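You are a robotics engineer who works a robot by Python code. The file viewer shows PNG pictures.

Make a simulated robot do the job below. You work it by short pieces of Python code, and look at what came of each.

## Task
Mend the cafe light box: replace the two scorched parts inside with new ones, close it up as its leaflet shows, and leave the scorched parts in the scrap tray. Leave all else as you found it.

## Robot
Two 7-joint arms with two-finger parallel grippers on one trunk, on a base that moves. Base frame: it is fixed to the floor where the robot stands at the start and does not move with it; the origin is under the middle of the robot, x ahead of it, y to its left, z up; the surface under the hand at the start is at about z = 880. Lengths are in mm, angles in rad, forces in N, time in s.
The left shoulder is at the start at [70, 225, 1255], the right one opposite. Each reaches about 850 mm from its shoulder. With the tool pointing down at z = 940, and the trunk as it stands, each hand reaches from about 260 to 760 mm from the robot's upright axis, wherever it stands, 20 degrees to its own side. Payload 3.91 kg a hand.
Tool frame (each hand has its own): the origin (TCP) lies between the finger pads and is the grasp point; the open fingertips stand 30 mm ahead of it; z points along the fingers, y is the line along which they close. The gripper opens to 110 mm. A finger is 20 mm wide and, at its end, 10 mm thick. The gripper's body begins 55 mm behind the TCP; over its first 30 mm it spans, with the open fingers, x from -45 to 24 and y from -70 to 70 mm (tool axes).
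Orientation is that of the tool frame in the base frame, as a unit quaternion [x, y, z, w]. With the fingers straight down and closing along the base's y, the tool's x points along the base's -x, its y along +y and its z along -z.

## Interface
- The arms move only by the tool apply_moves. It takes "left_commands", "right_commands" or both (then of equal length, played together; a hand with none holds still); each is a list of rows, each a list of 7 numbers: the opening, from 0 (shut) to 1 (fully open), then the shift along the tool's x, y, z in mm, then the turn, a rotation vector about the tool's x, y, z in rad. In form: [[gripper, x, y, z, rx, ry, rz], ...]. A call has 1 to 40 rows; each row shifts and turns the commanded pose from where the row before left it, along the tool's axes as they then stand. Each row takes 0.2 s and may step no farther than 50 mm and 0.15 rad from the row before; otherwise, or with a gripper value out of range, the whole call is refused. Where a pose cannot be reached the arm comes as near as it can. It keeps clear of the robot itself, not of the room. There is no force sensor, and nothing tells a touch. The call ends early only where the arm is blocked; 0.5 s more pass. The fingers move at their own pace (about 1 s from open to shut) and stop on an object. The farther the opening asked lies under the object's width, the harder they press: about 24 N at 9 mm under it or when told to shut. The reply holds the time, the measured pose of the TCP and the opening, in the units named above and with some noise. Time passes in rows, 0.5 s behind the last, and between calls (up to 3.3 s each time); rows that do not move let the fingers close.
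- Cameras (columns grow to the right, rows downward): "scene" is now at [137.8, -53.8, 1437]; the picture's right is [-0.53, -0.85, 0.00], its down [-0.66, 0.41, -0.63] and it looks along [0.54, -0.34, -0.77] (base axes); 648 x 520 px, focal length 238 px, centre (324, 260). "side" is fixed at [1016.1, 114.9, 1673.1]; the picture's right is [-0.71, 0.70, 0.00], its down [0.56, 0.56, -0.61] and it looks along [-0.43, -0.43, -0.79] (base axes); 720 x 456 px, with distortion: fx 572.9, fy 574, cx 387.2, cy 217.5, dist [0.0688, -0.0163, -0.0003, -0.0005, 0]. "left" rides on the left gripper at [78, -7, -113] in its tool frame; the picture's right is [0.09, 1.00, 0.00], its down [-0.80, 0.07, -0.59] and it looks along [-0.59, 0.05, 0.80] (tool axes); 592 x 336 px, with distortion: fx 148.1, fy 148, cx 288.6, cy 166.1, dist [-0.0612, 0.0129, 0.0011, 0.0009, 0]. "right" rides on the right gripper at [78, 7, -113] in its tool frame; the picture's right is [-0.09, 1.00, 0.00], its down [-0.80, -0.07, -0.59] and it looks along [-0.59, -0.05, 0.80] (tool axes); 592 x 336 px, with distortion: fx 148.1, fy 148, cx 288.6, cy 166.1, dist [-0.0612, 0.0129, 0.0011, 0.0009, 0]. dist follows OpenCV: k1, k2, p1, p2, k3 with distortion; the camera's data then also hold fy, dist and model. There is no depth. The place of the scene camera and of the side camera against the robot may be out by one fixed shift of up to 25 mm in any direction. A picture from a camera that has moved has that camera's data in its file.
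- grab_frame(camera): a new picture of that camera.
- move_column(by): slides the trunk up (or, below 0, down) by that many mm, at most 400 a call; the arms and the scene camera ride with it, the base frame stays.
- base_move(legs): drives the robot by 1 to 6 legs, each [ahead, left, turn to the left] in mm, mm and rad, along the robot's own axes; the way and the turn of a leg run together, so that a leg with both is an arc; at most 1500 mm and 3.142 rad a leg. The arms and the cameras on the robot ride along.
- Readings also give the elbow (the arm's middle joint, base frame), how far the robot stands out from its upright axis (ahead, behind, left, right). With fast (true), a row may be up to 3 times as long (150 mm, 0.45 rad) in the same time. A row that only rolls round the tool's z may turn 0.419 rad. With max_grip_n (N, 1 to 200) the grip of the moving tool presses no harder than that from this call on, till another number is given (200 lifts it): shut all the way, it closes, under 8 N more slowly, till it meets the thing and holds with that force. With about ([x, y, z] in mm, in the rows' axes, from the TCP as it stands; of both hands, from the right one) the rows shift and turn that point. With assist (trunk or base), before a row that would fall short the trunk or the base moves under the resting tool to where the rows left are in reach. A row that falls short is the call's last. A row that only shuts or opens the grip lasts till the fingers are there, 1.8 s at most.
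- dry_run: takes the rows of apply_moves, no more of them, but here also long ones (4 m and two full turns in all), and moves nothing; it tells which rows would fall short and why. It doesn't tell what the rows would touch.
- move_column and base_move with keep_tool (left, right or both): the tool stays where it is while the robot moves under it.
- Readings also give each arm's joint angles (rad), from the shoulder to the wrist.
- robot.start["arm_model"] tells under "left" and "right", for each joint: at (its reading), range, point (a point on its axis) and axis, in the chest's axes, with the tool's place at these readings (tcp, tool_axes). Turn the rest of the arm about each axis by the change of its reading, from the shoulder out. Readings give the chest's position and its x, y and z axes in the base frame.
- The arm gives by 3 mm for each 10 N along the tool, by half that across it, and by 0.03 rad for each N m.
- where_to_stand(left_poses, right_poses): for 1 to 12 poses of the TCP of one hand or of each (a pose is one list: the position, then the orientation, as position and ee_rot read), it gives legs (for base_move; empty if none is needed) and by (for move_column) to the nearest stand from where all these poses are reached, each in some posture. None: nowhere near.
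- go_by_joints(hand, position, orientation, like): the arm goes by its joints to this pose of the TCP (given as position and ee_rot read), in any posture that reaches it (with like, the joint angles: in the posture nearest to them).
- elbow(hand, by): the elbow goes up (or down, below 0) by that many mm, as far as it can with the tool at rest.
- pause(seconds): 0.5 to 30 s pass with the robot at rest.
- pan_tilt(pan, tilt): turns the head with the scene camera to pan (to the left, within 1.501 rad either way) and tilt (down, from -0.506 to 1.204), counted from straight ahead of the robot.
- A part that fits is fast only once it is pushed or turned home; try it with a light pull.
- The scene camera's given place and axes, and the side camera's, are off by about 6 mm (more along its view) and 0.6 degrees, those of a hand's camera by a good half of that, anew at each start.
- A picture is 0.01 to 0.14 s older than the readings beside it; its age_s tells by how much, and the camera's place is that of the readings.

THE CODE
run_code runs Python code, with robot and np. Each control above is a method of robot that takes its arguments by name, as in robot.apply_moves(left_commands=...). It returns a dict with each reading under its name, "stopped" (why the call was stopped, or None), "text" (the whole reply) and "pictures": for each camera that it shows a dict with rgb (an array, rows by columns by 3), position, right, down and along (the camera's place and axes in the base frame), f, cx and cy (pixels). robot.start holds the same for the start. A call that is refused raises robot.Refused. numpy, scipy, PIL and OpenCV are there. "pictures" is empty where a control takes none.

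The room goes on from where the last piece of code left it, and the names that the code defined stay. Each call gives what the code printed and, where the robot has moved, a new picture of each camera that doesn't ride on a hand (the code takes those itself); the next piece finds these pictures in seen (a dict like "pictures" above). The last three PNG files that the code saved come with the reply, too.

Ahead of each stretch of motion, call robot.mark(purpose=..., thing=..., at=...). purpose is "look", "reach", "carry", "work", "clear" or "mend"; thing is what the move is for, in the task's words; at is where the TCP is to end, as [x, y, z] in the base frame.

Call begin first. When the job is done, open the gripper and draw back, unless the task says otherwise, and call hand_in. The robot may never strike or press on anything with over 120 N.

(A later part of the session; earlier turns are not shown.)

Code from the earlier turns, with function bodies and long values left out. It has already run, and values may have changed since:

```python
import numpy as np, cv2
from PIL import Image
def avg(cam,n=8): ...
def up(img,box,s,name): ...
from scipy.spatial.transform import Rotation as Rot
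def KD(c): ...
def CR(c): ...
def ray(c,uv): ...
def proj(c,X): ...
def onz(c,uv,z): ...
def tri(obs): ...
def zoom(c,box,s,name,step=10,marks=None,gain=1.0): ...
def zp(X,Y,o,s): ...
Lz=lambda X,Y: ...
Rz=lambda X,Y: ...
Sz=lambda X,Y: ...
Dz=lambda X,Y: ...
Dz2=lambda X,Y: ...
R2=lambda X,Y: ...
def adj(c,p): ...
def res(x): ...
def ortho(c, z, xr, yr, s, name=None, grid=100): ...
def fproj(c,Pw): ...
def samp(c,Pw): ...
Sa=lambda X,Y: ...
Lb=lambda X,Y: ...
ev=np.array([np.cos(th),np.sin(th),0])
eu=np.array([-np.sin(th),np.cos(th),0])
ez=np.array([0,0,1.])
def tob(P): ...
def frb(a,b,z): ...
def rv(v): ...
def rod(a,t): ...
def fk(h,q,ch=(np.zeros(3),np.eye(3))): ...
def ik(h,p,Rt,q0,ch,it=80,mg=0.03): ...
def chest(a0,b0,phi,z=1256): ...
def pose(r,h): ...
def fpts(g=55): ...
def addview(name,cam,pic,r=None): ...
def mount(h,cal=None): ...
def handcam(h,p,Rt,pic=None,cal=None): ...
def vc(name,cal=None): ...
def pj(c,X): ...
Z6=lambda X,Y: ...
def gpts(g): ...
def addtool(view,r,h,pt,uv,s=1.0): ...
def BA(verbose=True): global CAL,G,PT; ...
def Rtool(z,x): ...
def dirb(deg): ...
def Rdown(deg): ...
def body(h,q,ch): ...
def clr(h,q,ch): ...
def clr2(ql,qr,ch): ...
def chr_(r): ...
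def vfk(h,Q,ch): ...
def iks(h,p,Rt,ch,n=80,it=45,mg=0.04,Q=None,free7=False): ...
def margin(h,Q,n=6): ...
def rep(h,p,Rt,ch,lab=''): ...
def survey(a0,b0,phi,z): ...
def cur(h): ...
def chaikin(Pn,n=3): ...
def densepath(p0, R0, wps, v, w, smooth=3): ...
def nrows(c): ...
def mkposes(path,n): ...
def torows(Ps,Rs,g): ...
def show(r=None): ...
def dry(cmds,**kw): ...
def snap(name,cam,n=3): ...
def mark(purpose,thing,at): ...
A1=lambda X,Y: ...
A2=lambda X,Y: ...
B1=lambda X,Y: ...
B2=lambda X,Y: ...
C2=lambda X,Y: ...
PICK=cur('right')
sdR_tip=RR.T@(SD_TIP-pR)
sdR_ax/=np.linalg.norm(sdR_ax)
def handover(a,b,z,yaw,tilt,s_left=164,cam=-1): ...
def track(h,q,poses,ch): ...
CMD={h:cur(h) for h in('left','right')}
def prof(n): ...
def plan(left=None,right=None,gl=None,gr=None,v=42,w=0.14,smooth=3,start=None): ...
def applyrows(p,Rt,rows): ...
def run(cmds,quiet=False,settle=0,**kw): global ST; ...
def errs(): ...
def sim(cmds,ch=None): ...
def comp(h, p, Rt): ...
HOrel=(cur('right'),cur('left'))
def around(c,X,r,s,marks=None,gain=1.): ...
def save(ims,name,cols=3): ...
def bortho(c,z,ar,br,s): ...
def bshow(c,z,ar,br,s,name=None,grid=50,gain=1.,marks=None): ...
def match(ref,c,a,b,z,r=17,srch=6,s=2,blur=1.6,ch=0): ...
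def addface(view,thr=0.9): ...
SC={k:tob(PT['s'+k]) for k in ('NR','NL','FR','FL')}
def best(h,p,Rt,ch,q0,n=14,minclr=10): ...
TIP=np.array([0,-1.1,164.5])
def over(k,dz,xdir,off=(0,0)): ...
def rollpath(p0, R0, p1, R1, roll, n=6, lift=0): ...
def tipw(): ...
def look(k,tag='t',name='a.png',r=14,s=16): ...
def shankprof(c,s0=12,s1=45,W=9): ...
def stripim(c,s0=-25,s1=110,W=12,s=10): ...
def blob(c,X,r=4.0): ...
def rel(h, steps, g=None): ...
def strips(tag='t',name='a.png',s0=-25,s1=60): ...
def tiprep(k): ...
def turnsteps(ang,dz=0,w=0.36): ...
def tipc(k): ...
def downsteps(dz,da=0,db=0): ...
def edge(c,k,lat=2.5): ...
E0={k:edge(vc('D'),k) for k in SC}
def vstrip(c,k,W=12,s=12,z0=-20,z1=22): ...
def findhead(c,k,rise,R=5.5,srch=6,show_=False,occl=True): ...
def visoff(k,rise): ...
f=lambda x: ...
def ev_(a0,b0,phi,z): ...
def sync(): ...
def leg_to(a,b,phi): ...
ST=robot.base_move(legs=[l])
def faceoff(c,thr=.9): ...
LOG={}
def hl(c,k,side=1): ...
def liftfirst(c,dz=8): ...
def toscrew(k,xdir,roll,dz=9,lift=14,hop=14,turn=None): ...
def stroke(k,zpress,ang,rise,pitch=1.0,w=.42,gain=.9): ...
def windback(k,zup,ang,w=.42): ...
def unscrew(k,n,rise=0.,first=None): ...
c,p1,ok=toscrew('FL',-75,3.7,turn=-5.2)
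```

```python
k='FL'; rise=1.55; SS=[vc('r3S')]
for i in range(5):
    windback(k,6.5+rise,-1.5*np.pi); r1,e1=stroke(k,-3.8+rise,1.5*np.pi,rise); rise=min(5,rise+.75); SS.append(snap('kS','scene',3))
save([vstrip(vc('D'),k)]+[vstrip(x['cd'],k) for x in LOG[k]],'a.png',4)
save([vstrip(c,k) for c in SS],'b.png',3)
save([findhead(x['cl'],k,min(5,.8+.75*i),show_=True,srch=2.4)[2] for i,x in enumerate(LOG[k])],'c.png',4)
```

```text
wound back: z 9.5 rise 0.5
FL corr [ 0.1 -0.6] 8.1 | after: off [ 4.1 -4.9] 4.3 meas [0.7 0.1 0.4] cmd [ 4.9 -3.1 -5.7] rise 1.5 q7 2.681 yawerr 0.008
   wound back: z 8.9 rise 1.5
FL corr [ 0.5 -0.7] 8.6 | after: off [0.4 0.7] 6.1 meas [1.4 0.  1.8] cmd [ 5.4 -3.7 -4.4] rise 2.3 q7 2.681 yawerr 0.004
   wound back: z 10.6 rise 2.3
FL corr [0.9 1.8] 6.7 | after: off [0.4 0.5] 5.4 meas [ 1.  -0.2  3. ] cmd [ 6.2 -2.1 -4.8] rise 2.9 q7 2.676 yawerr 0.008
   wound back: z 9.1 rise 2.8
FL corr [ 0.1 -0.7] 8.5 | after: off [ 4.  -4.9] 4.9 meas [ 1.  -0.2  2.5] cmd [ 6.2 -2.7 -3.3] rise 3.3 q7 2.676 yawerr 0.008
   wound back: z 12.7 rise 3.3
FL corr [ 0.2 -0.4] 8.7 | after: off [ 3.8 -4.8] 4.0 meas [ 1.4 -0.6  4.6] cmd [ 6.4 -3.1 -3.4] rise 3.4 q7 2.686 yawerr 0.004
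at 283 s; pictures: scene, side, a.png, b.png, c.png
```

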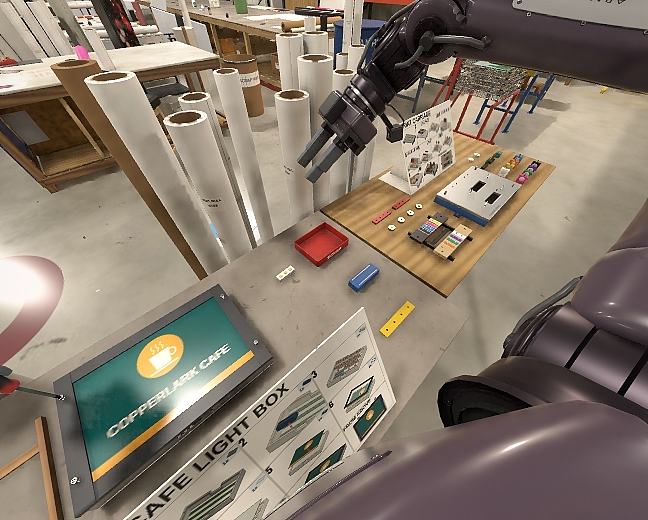

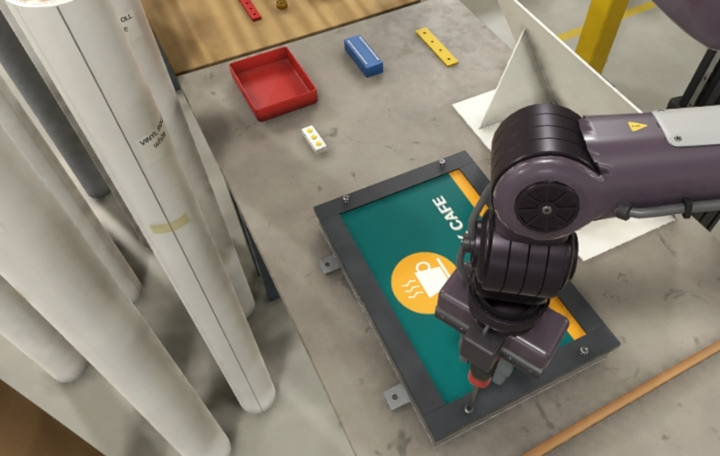

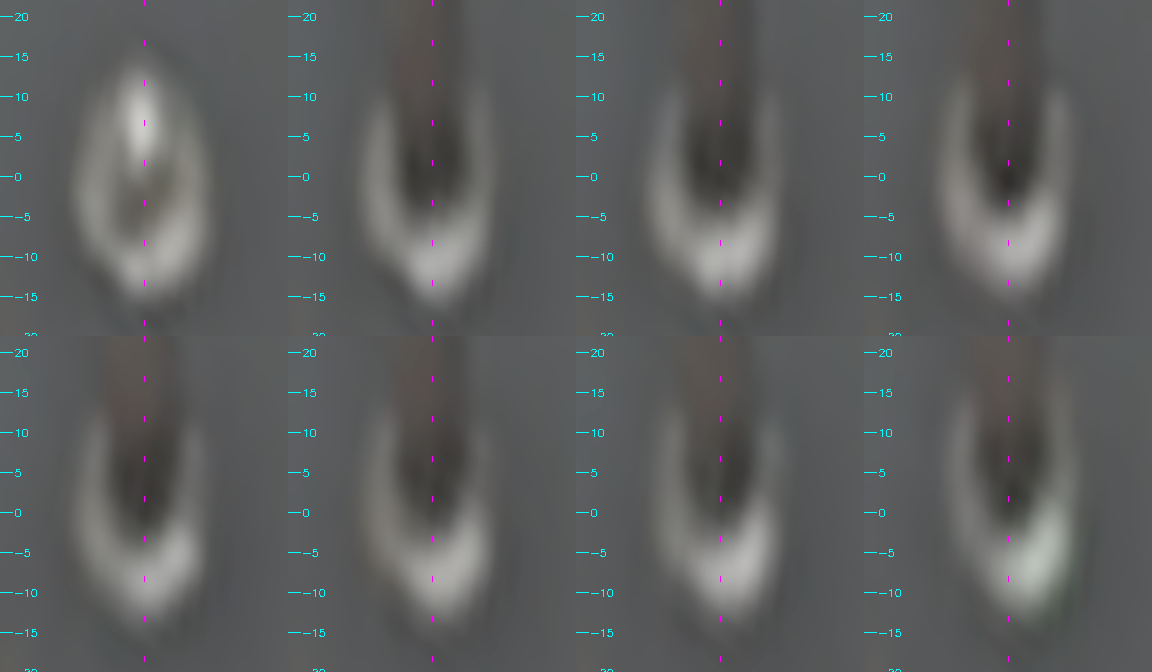

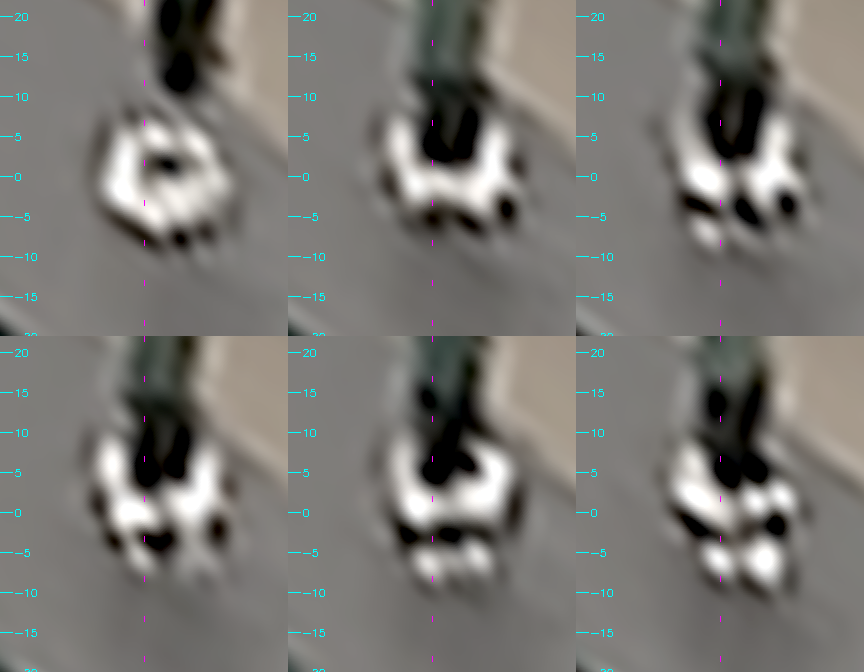

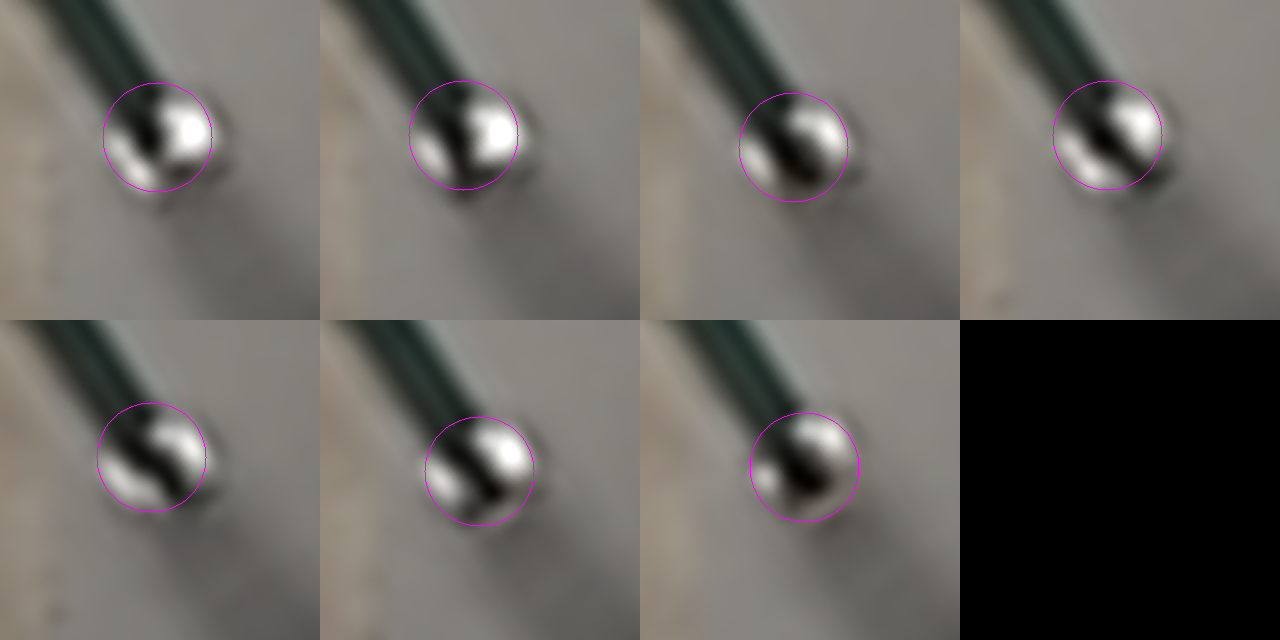

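```python
windback(k,11.5,-1.5*np.pi); SS.append(snap('kS','scene',3)); r1,e1=stroke(k,1.6,1.5*np.pi,5); SS.append(snap('kS','scene',3))
save([vstrip(c,k) for c in SS[-4:]]+[vstrip(x['cd'],k) for x in LOG[k][-4:]],'b.png',4)
ch=chr_(ST); qR=np.array(ST['right_joint angles'])
for a,b,z,yaw,tilt in [(-30,-130,1130,85,45),(0,-130,1150,80,45),(-40,-100,1180,80,45)]:
    (pr,Rr),(pl,Rl)=handover(a,b,z,yaw,tilt); print(a,b,z,yaw,tilt)
    rep('right',pr,Rr,ch); rep('left',pl,Rl,ch)
rep('right',*PICK,ch,'pick'); rep('right',frb(-2,-188,962),Rdown(180),ch,'frame');rep('right',frb(-2,-188,962),Rdown(0),ch,'frame0')
```

```text
wound back: z 11.9 rise 3.3
FL corr [-0.4  0.7] 7.3 | after: off [-1.  -0.7] 6.6 meas [1.  0.4 4. ] cmd [ 6.  -2.4 -3.5] rise 3.3 q7 2.677 yawerr 0.004
-30 -130 1130 85 45
    right 24 A [ 1.55  0.61 -1.71  1.73 -0.73  0.35  1.13] m0.74 clr153 ez1364
    left 29 A [ 1.55  1.   -1.61  1.93 -0.88  0.33  2.69] m0.58 clr156 ez1368 | B [-0.93  2.34  0.64  1.98 -0.28  0.46  2.96] m0.22 clr156 ez1489
0 -130 1150 80 45
    right 23 A [ 1.67  0.57 -1.82  1.68 -0.62  0.37  1.28] m0.75 clr183 ez1395
    left 29 A [ 1.77  0.9  -1.83  1.77 -0.83  0.53  2.63] m0.64 clr202 ez1406 | B [-0.98  2.38  0.74  1.82 -0.36  0.63  2.87] m0.17 clr202 ez1485
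-40 -100 1180 80 45
    right 20 A [ 1.69  0.58 -1.73  1.84 -0.68  0.28  1.39] m0.68 clr158 ez1400
    left 28 A [ 1.83  1.07 -1.78  1.96 -0.91  0.53  2.67] m0.56 clr187 ez1409 | B [-0.78  2.25  0.64  2.   -0.41  0.64  2.88] m0.32 clr187 ez1501
   pick right 28 A [ 1.48  0.38 -2.13  1.3  -0.98  0.07  0.89] m0.43 clr127 ez1338
   frame right 33 A [ 1.56  0.04 -2.11  1.2  -1.06  0.18  2.6 ] m0.41 clr157 ez1360
   frame0 right 38 A [ 1.6   0.02 -2.18  1.22 -1.    0.23 -0.49] m0.39 clr167 ez1370
at 291 s; pictures: scene, side, b.png
```

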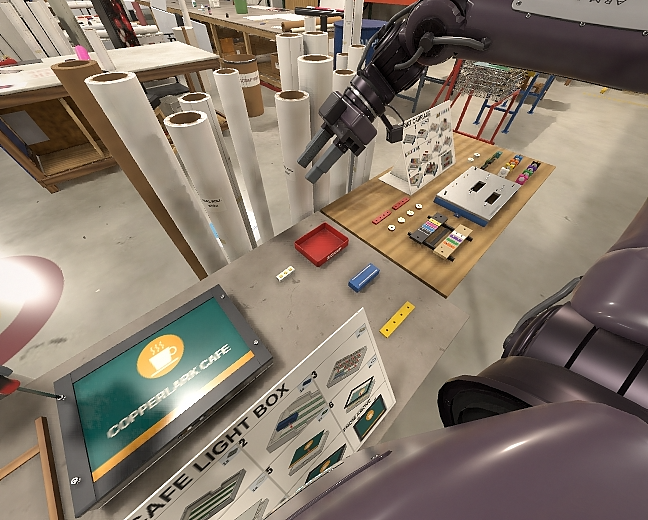

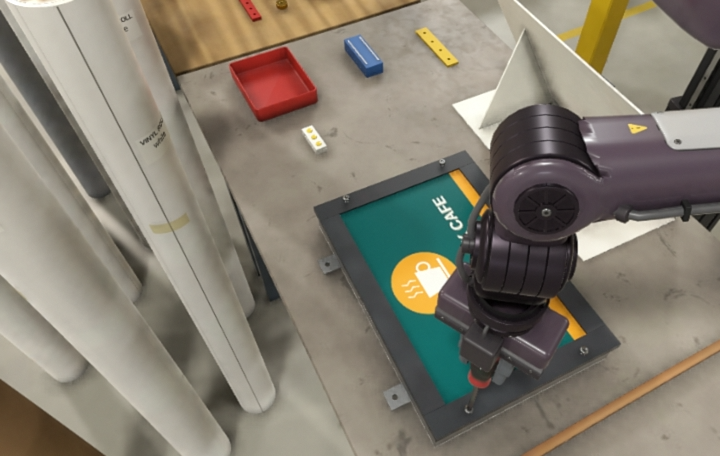

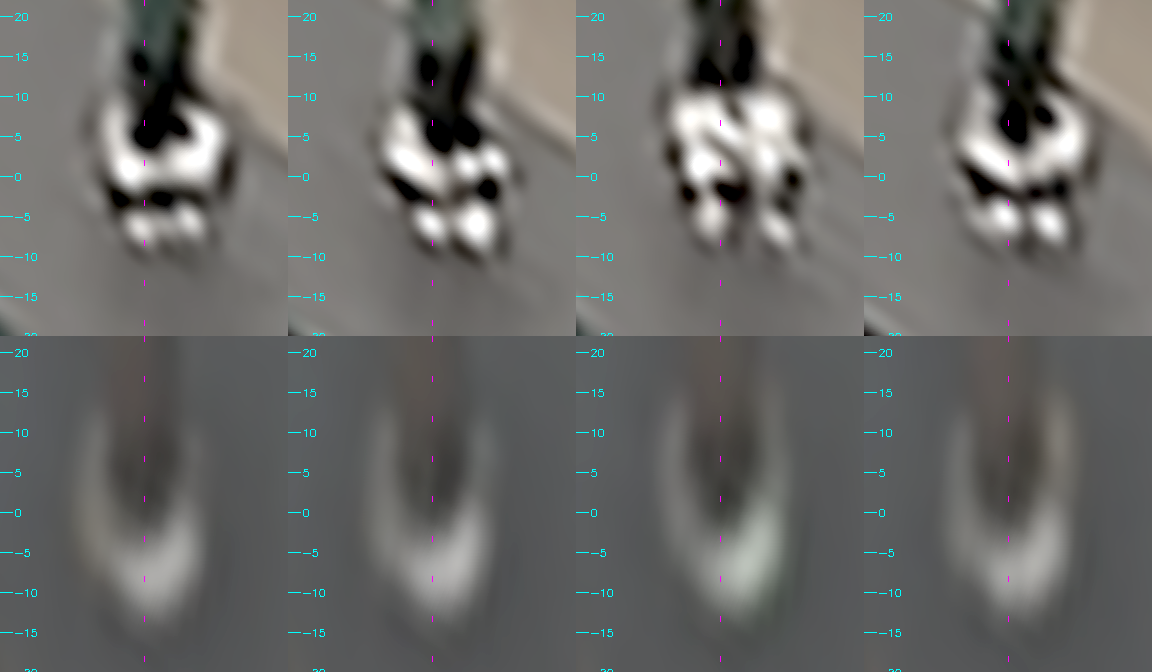

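```python
def right_from_left(pl,Rl):
    (pr0,Rr0),(pl0,Rl0)=HOrel; return pl+Rl@(Rl0.T@(pr0-pl0)),Rl@Rl0.T@Rr0
HO2=handover(-20,-130,1140,85,45); (pr,Rr),(pl,Rl)=HO2
p0,R0=CMD['left']; up_=rel('left',[(0,0,6,0),(0,0,12,0)])['left_commands']; s0=applyrows(p0,R0,up_)[-1]
c=plan(left=[(s0[0]+ez*60-eu*40,s0[1]),(pl,Rl)],start={'left':s0}); c['left_commands']=up_+c['left_commands']; sim(c)
pre=pr-Rr[:,2]*110; ch=chr_(ST); qR=np.array(ST['right_joint angles'])
Q=iks('right',pre,Rr,ch,n=200); Q=Q[(Q[:,1]<1.5)&(Q[:,2]<0)&(Q[:,0]>1)]; i=margin('right',Q).argmax(); qT=Q[i]; print(qT)
qLh=ik('left',pl,Rl,np.array([1.7,.9,-1.8,1.8,-.85,.5,2.6]),ch)[0]
for t in np.linspace(0,1,9):
    q=qR+(qT-qR)*t; P_,R_,pts,_=fk('right',q,ch); print(round(t,2),tob(P_).round(0),'elbow',tob(pts[3]).round(0),round(clr('right',q,ch)),round(clr2(qLh,q,ch)))
if dry(c):
    mark('carry','screwdriver',pl); run(c)
```

```text
sim clearance {'left': 169, 'right': 249, 'both': 320, 'err': 0} [ 1.72  0.98 -1.79  1.91 -0.8   0.39  2.73] [-0.47  2.03  0.6   1.73 -0.79  0.94  1.15]
[ 1.858  0.786 -1.838  1.78  -0.739  0.608  1.185]
0.0 [ -56. -432. 1325.] elbow [-448. -596. 1492.] 249 320
0.12 [ -70. -493. 1318.] elbow [-493. -608. 1462.] 249 320
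0.25 [ -76. -514. 1296.] elbow [-514. -616. 1417.] 249 320
0.38 [ -66. -496. 1270.] elbow [-508. -620. 1371.] 224 320
0.5 [ -45. -442. 1253.] elbow [-477. -620. 1337.] 198 320
0.62 [ -26. -367. 1246.] elbow [-428. -614. 1323.] 188 298
0.75 [ -19. -289. 1244.] elbow [-374. -602. 1335.] 186 227
0.88 [ -23. -229. 1235.] elbow [-327. -582. 1374.] 197 161
1.0 [ -27. -207. 1218.] elbow [-297. -555. 1432.] 193 123
14 rows: every row is in reach
left box [ -19.5  -78.  1166.1] z [-0.05 -0.66 -0.75] xdir 175.5 gap 29.0 q [ 1.78  1.02 -1.85  1.96 -0.77  0.39  2.75] clr 166
right box [ -51.5 -433.8 1322.3] z [ 0.282  0.65  -0.706] xdir -113.8 gap 46.5 q [-0.46  2.02  0.6   1.76 -0.8   0.93  1.16] clr 252
base [-503.4  -87.7] phi -10.0 chest z 1375.9 t 295.5 stopped None
meas-cmd {'left': ([-3.7, 4.7, 6.3], [-2.0, -2.0, 9.0]), 'right': ([0.7, 3.5, 1.5], [-1.0, 1.0, 0.0])}
at 295 s; pictures: scene, side
```

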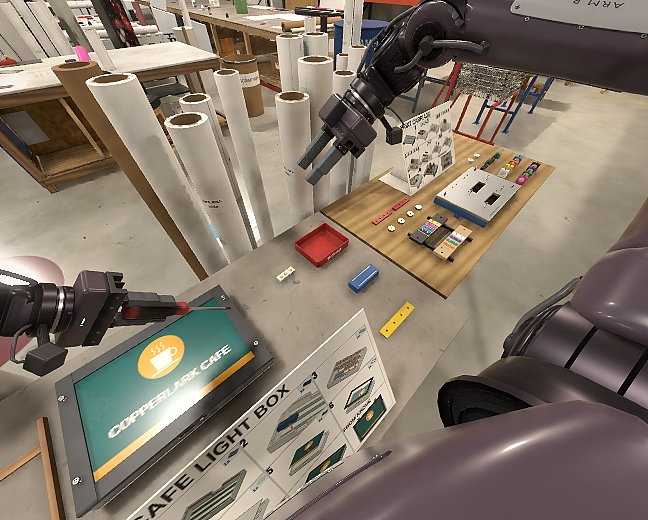

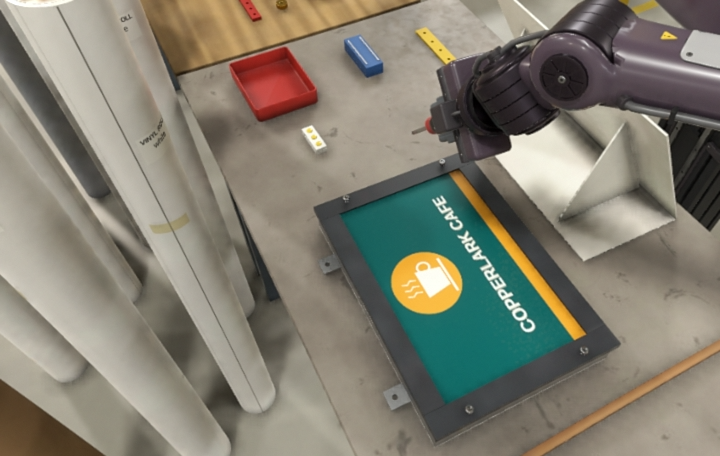

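```python
pr,Rr=right_from_left(*cur('left')); pre=pr-Rr[:,2]*100
mark('reach','screwdriver',pre)
ST=robot.go_by_joints(hand='right',position=pre.tolist(),orientation=Rot.from_matrix(Rr).as_quat().tolist(),like=[float(x) for x in qT]); sync(); show()
pr,Rr=right_from_left(*cur('left')); print('target in right tool',cur('right')[1].T@(pr-cur('right')[0]))
cr=snap('R7','right'); pL,RL=cur('left'); M=np.array([pL+RL@(TIP-[0,0,s]) for s in (0,50,102)])
zoom(cr,(170,0,420,220),4,'b.png',20,marks=pj(cr,M))
```

```text
left box [ -18.6  -77.2 1165.3] z [-0.051 -0.66  -0.75 ] xdir 175.5 gap 29.0 q [ 1.77  1.02 -1.84  1.96 -0.78  0.39  2.75] clr 166
right box [ -29.7 -195.3 1219.5] z [ 0.059  0.704 -0.707] xdir -95.1 gap 46.5 q [ 1.79  0.78 -1.75  1.8  -0.79  0.56  1.18] clr 189
base [-503.4  -87.7] phi -10.0 chest z 1377.0 t 300.9 stopped None
target in right tool [  0.536  -1.411 101.599]
at 301 s; pictures: scene, side, b.png
```

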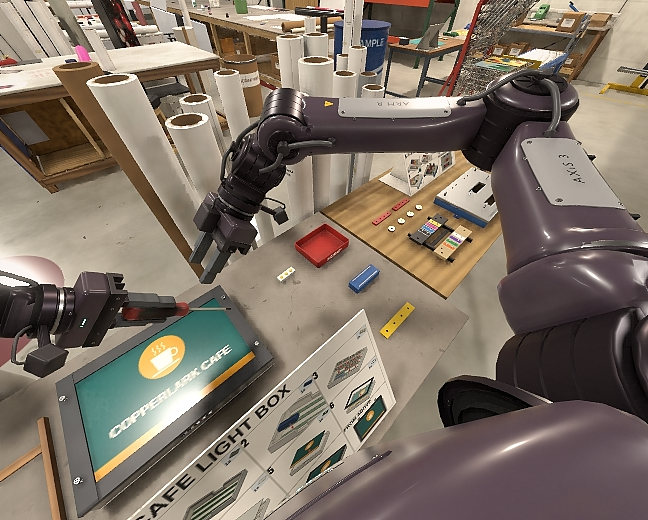

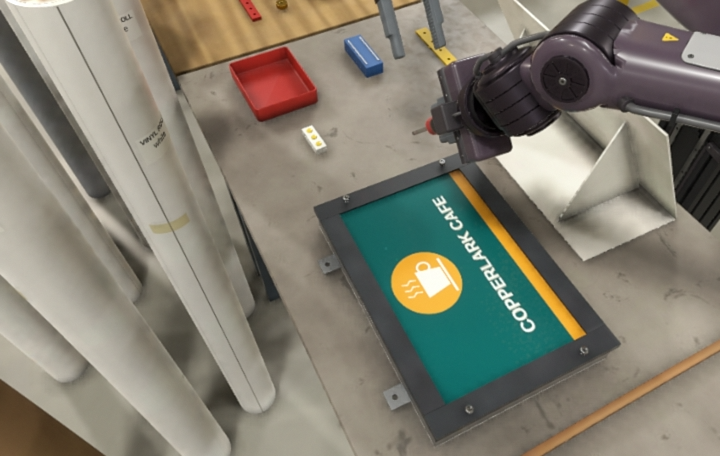

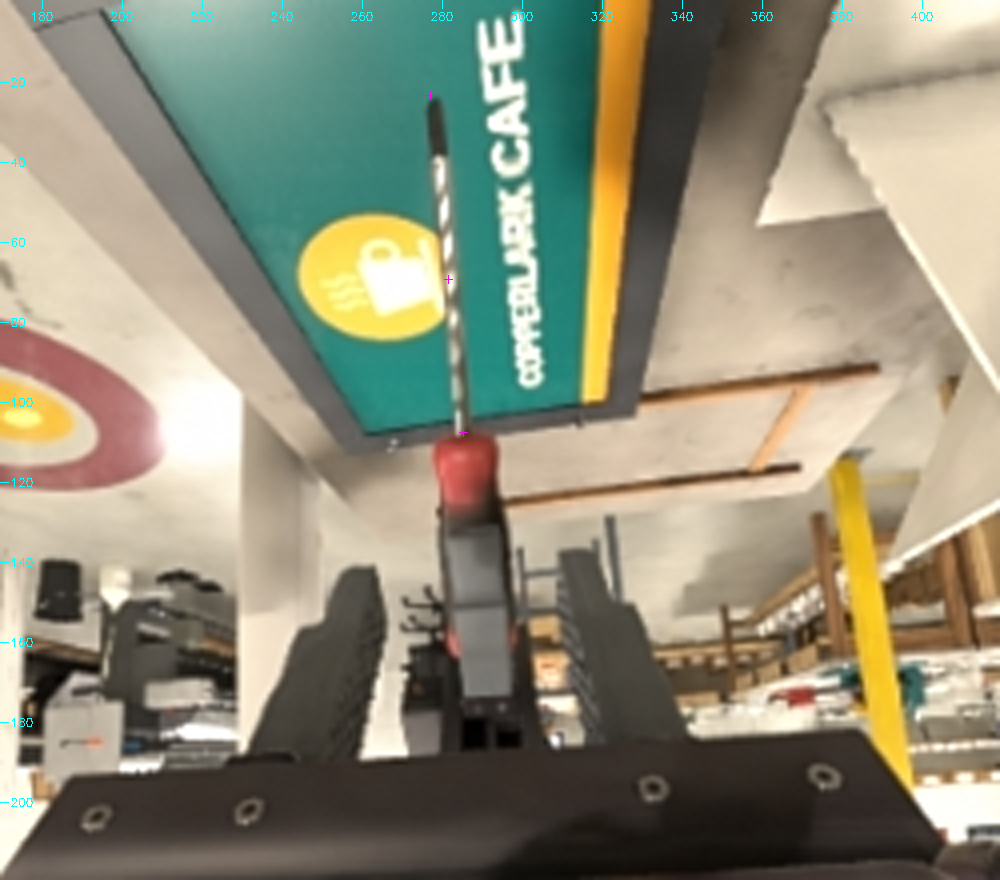

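```python
tg=comp('right',pr-Rr[:,1]*(-0.6),Rr)
mark('reach','screwdriver',pr); run(plan(right=[tg],v=28),settle=1)
pr,Rr=right_from_left(*cur('left')); print('target in right tool',cur('right')[1].T@(pr-cur('right')[0]))
e=cur('right')[1].T@(pr-cur('right')[0])
if np.abs(e).max()<3.5:
    run({'right_commands':[[0,0,0,0,0,0,0]]})
    p,Rt=CMD['left']; tg=p-Rt[:,2]*90
    c=plan(left=[(tg,Rt)],gl=0.5,v=38); c['left_commands']=[[0.5,0,0,0,0,0,0]]+c['left_commands']
    mark('clear','screwdriver',tg); run(c)
    cr=snap('R8','right'); p,Rt=cur('right'); M=np.array([p+Rt@(sdR_tip+sdR_ax*s) for s in (0,20,50,102,150,204)])
    cl=snap('L8','left'); cd=snap('D8','side')
    save([zoom(cr,(200,0,380,200),4,None,20,marks=pj(cr,M)),zoom(vc('R4'),(200,0,380,200),4,None,20)],'a.png',2); zoom(cl,(170,60,420,220),4,'b.png',20,marks=pj(cl,M))
```

```text
left box [ -18.5  -76.8 1165.3] z [-0.051 -0.662 -0.748] xdir 175.5 gap 29.0 q [ 1.76  1.02 -1.85  1.96 -0.77  0.39  2.74] clr 166
right box [ -22.8 -121.9 1144.8] z [ 0.058  0.7   -0.712] xdir -94.7 gap 46.5 q [ 1.63  0.58 -1.78  1.72 -0.67  0.37  1.19] clr 162
base [-503.4  -87.7] phi -10.0 chest z 1382.1 t 302.4 stopped None
meas-cmd {'left': ([0.1, 0.4, 0.0], [-3.0, -0.0, -0.0]), 'right': ([0.1, 2.2, -2.5], [-2.0, -1.0, 3.0])}
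target in right tool [-0.529 -0.716 -3.106]
left box [ -18.3  -76.7 1165.4] z [-0.052 -0.659 -0.751] xdir 175.5 gap 29.0 q [ 1.76  1.02 -1.85  1.96 -0.77  0.38  2.74] clr 166
right box [ -22.6 -122.4 1145.3] z [ 0.059  0.7   -0.711] xdir -94.8 gap 26.5 q [ 1.63  0.57 -1.78  1.72 -0.67  0.37  1.19] clr 163
base [-503.4  -87.7] phi -10.0 chest z 1382.1 t 303.4 stopped None
meas-cmd {'left': ([0.3, 0.5, 0.1], [2.0, 0.0, -0.0]), 'right': ([0.3, 1.7, -2.0], [-2.0, -1.0, 2.0])}
left box [ -15.3  -18.4 1234. ] z [-0.056 -0.662 -0.748] xdir 175.0 gap 54.9 q [ 1.9   1.17 -1.77  1.97 -0.97  0.56  2.68] clr 216
right box [ -22.8 -122.2 1145. ] z [ 0.061  0.701 -0.711] xdir -95.0 gap 26.5 q [ 1.63  0.57 -1.78  1.72 -0.67  0.37  1.19] clr 162
base [-503.4  -87.7] phi -10.0 chest z 1382.1 t 306.2 stopped None
meas-cmd {'left': ([-1.4, -0.5, 1.2], [-3.0, -1.0, -9.0]), 'right': ([0.1, 2.0, -2.3], [-0.0, -1.0, -1.0])}
at 306 s; pictures: scene, side, a.png, b.png
```

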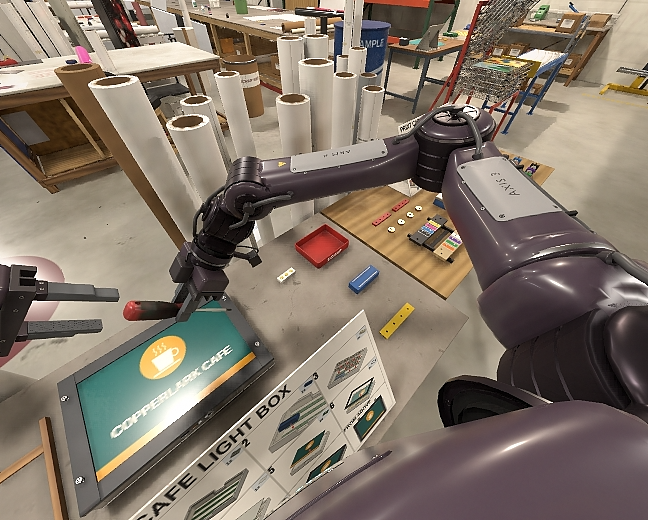

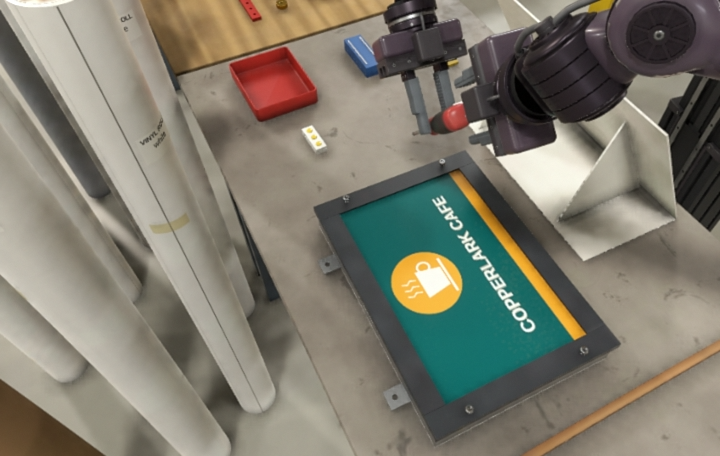

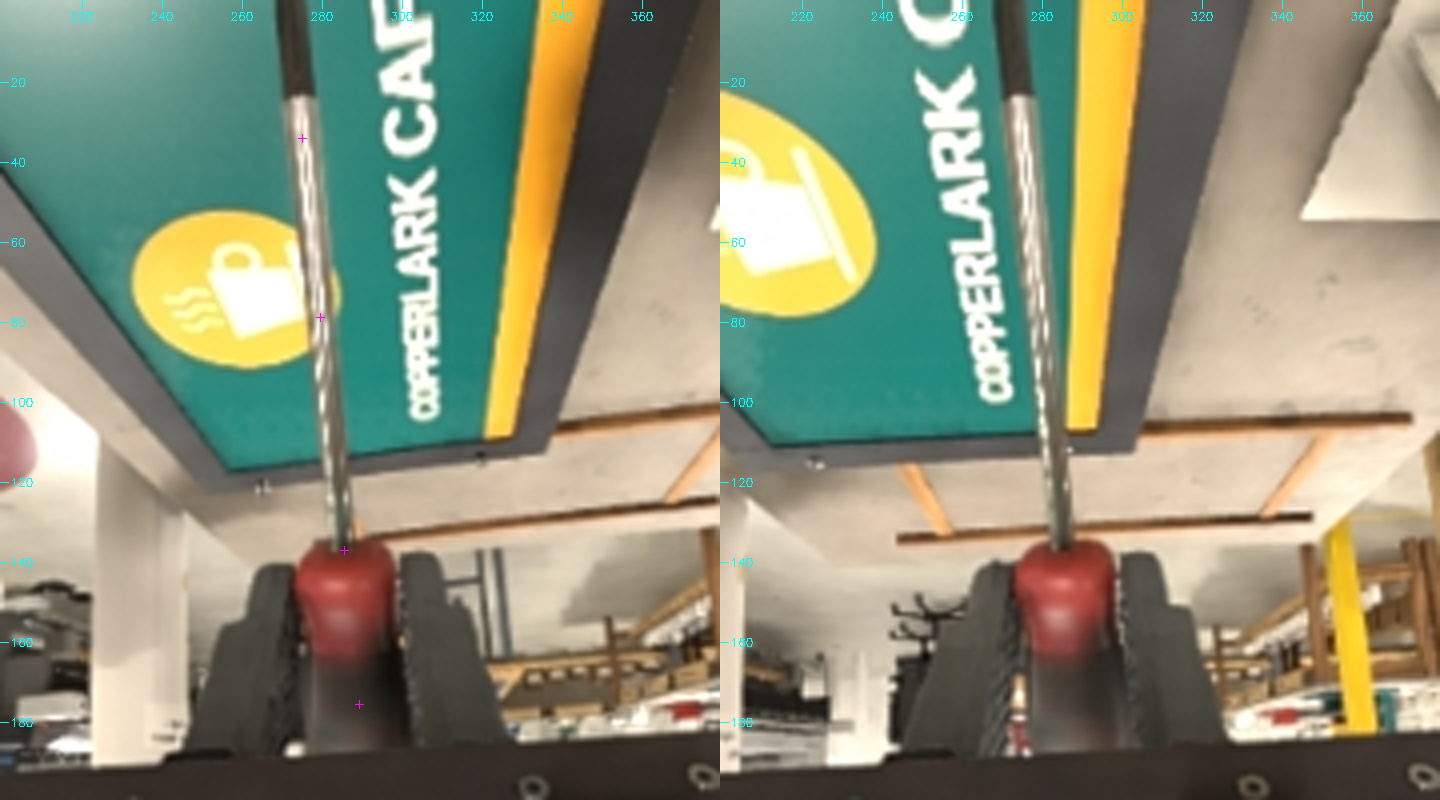

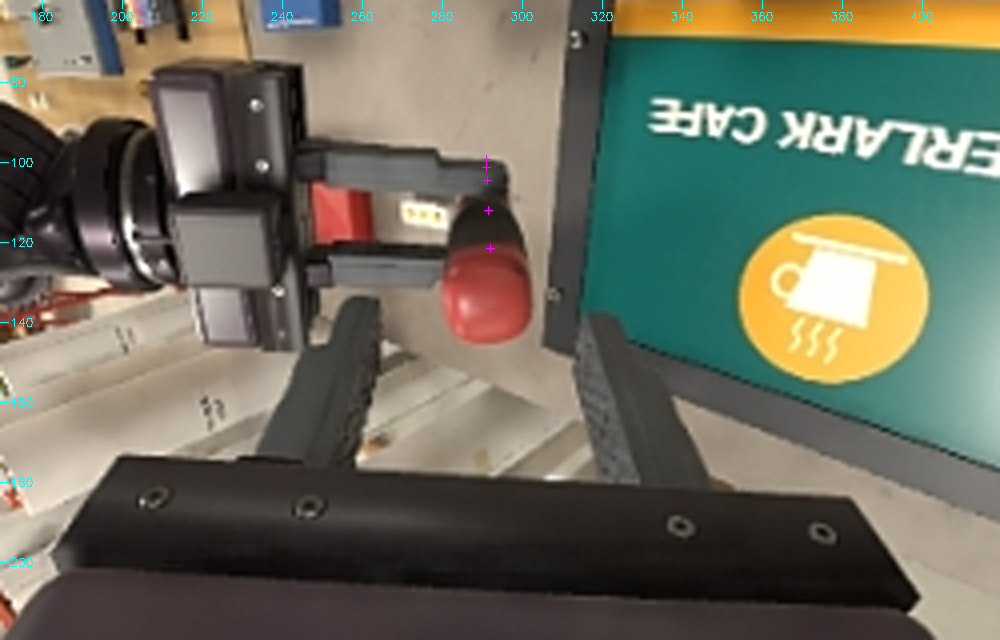

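```python
pP,RP=PICK
tgR=comp('right',pP+ez*1.0,RP); tgL=comp('left',frb(-2,188,1015),Rdown(180))
c=plan(right=[(tgR[0]+ez*150+eu*10,RP),(tgR[0]+ez*50,tgR[1]),tgR],left=[(frb(-10,130,1180),Rtool(-ez-eu*.3,-ev)),tgL],gl=0.52); sim(c)
if dry(c):
    mark('carry','screwdriver',pP); run(c,settle=1); print(cur('right')[0]-pP)
```

```text
sim clearance {'left': 189, 'right': 136, 'both': 138, 'err': 0} [ 1.73  1.1  -2.13  1.72 -1.15  0.01  2.35] [ 1.53  0.34 -2.25  1.31 -0.88  0.14  0.94]
13 rows: every row is in reach
left box [  -1.7  187.4 1014. ] z [ 0.    -0.002 -1.   ] xdir -179.8 gap 57.0 q [ 1.76  1.13 -2.15  1.74 -1.15  0.01  2.35] clr 190
right box [ -21.5 -325.2  919.1] z [-0.004 -0.005 -1.   ] xdir -95.5 gap 26.5 q [ 1.52  0.36 -2.21  1.33 -0.93  0.1   0.93] clr 134
base [-503.4  -87.7] phi -10.0 chest z 1379.9 t 309.9 stopped None
meas-cmd {'left': ([-1.1, -1.2, 0.2], [-5.0, -2.0, -5.0]), 'right': ([0.5, -0.6, 0.8], [-6.0, 2.0, 2.0])}
[-0.4 -2.6  4.1]
at 310 s; pictures: scene, side
```

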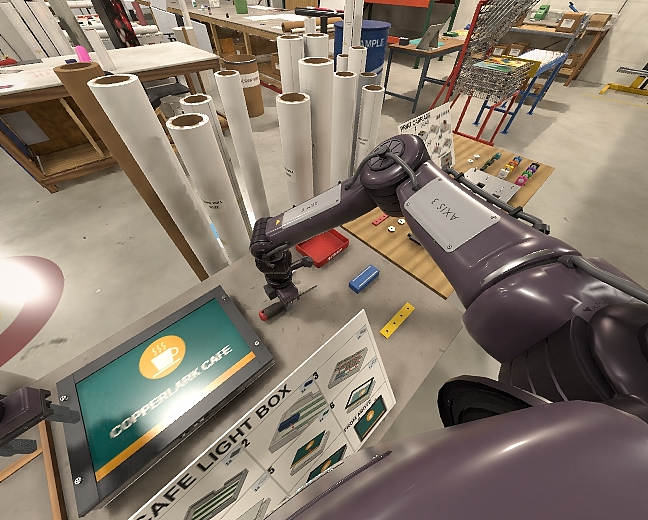

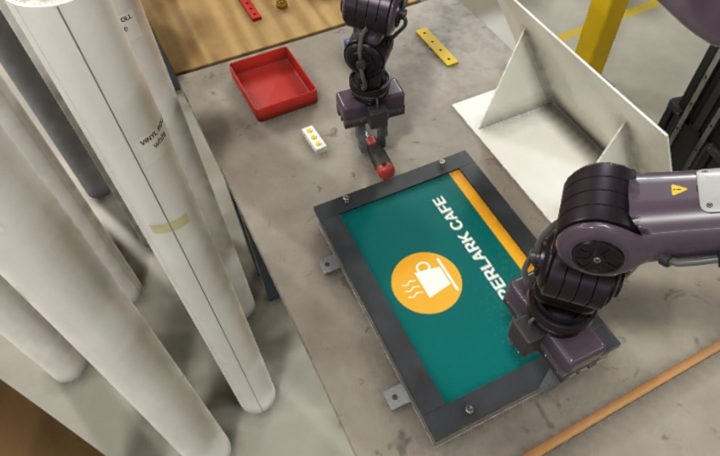

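```python
run(rel('right',[(0,.5,-2.5,0),(0,.5,-1.5,0)]),quiet=True); print(tob(cur('right')[0]))
p,Rt=CMD['right']; tg=comp('right',frb(-2,-187,1015),Rdown(180))
c=plan(right=[(p+ez*75,Rt),(p+ez*105+eu*50,Rdown(-130)),tg],gr=0.52); c['right_commands']=[[0.45,0,0,0,0,0,0]]+c['right_commands']; sim(c)
if dry(c):
    mark('reach','frame',tg[0]); run(c,settle=1)
cl=snap('f1L','left',5); cr=snap('f1R','right',5); cd=snap('f1D','side',6)
print(faceoff(cl).round(1),faceoff(cr).round(1))
save([zoom(cl,(120,0,480,220),3,None,20,gain=1.3),zoom(cr,(120,0,480,220),3,None,20,gain=1.3)],'a.png',1)
save([bshow(vc(n),0,(-1600,0),(-900,1300),0.33,None,200) for n in ('n1L','n4L','n8L','f1L')],'b.png',2)
bshow(vc('n3L'),899,(-470,250),(150,650),1.4,'c.png',50)
```

```text
[ -21.863 -324.74   916.3  ]
sim clearance {'left': 193, 'right': 131, 'both': 219, 'err': 0} [ 1.76  1.1  -2.16  1.72 -1.15  0.02  2.36] [ 1.5   0.13 -1.82  1.23 -1.3   0.02  2.5 ]
17 rows: every row is in reach
left box [  -1.9  186.9 1013.9] z [ 0.    -0.002 -1.   ] xdir -179.9 gap 57.0 q [ 1.78  1.12 -2.17  1.75 -1.14  0.02  2.36] clr 189
right box [  -0.4 -187.1 1014. ] z [-0.002  0.002 -1.   ] xdir -180.0 gap 57.4 q [ 1.54  0.13 -1.88  1.26 -1.26  0.07  2.54] clr 144
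base [-503.4  -87.7] phi -10.0 chest z 1377.5 t 315.0 stopped None
meas-cmd {'left': ([-1.3, -1.7, 0.1], [-5.0, -2.0, -7.0]), 'right': ([1.8, -1.3, 1.0], [-6.0, -1.0, -1.0])}
[[ -45.   118.    -0.4    0.1]
 [ -45.    80.    -0.4    0.1]
 [ -45.    40.    -0.4    0.1]
 [ -45.     0.    -0.2    0. ]
 [ -45.   -40.    -0.5    0.1]
 [ -45.   -80.    -0.4    0.2]
 [ -45.  -118.    -0.6    0.2]
 [  10.    30.    -0.8   -0.2]
 [  10.   -25.    -0.1   -0.7]] [[-45.  118.    0.6   0.1]
 [-45.   80.    0.6   0. ]
 [-45.   40.    0.7  -0.2]
 [-45.    0.    0.8  -0.5]
 [-45.  -40.    0.8  -0.7]
 [ 10.   30.    0.6  -0.2]
 [ 10.  -25.    0.4  -1.6]]
at 315 s; pictures: scene, side, a.png, b.png, c.png
```

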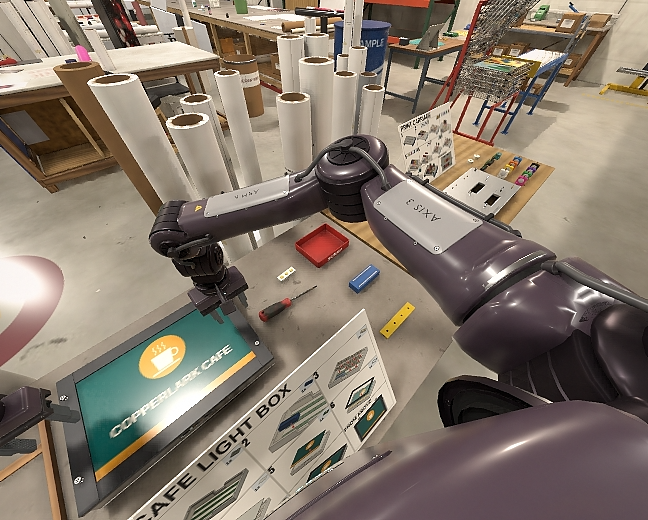

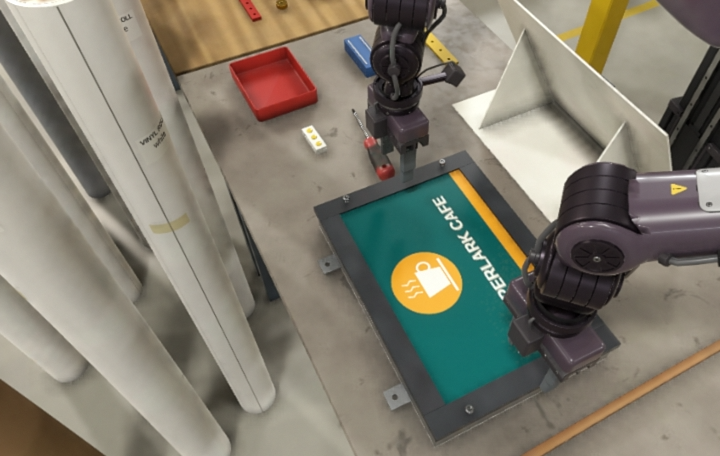

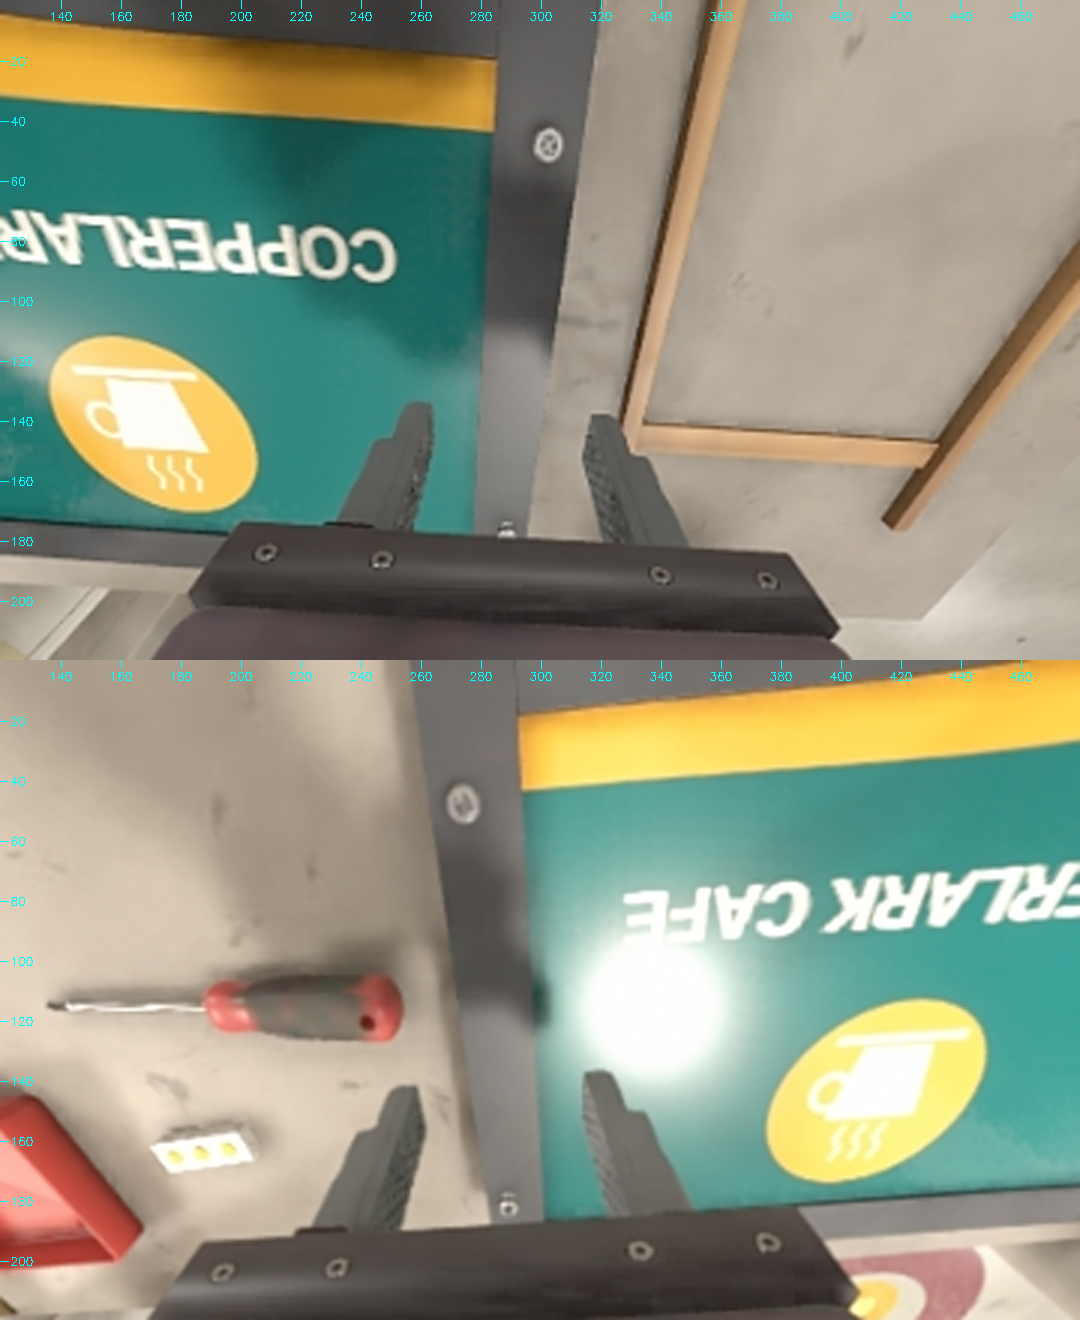

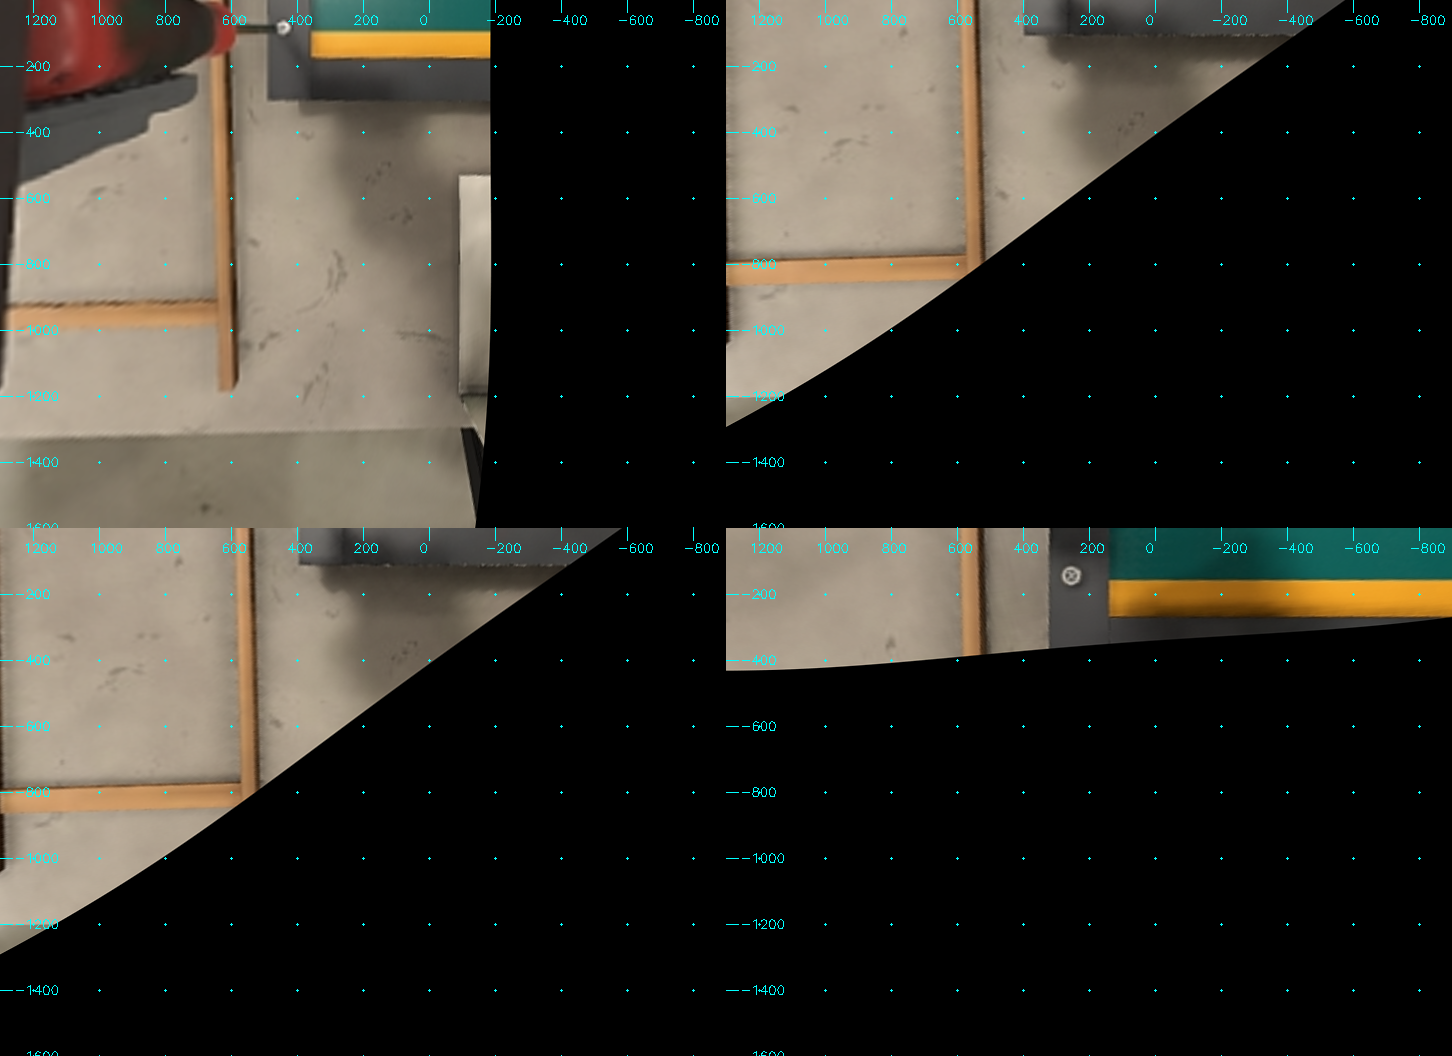

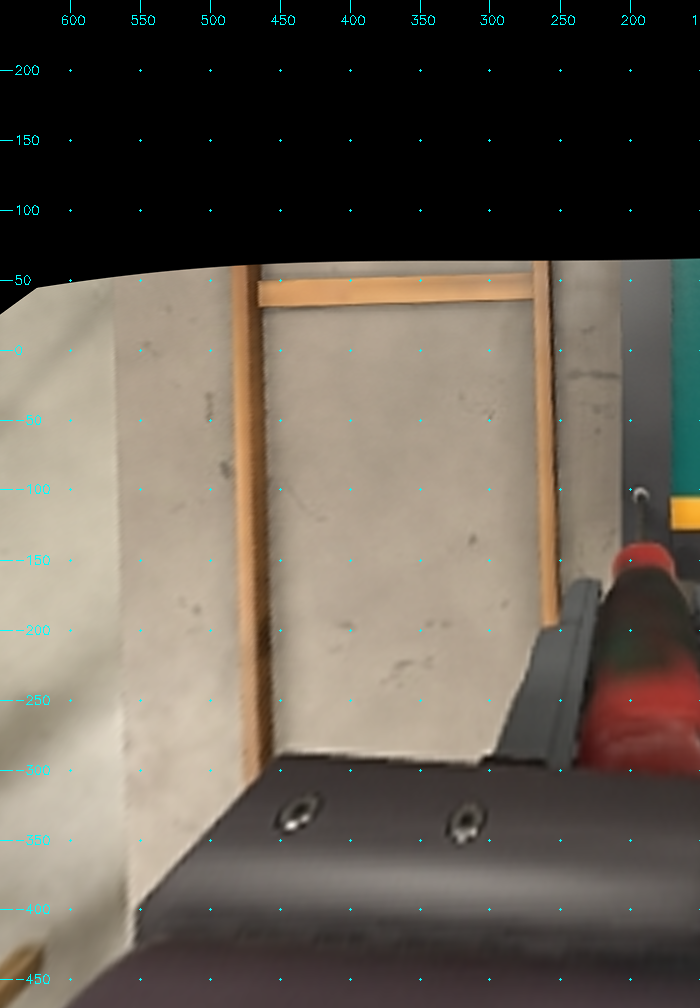

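```python
a=zoom(vc('n1L'),(195,110,435,150),6,None,10); b=zoom(vc('f1L'),(300,130,540,190),6,None,10); c=zoom(vc('R4'),(230,95,470,145),6,None,10); d=zoom(vc('R7'),(230,85,470,135),6,None,10)
Image.fromarray(np.vstack([a,b,c,d])).save('a.png')
zoom(vc('n1L'),(380,0,592,336),4,'b.png',20)
zoom(vc('R7'),(330,0,592,260),4,'c.png',20)
```

```text
at 315 s; pictures: a.png, b.png, c.png
```

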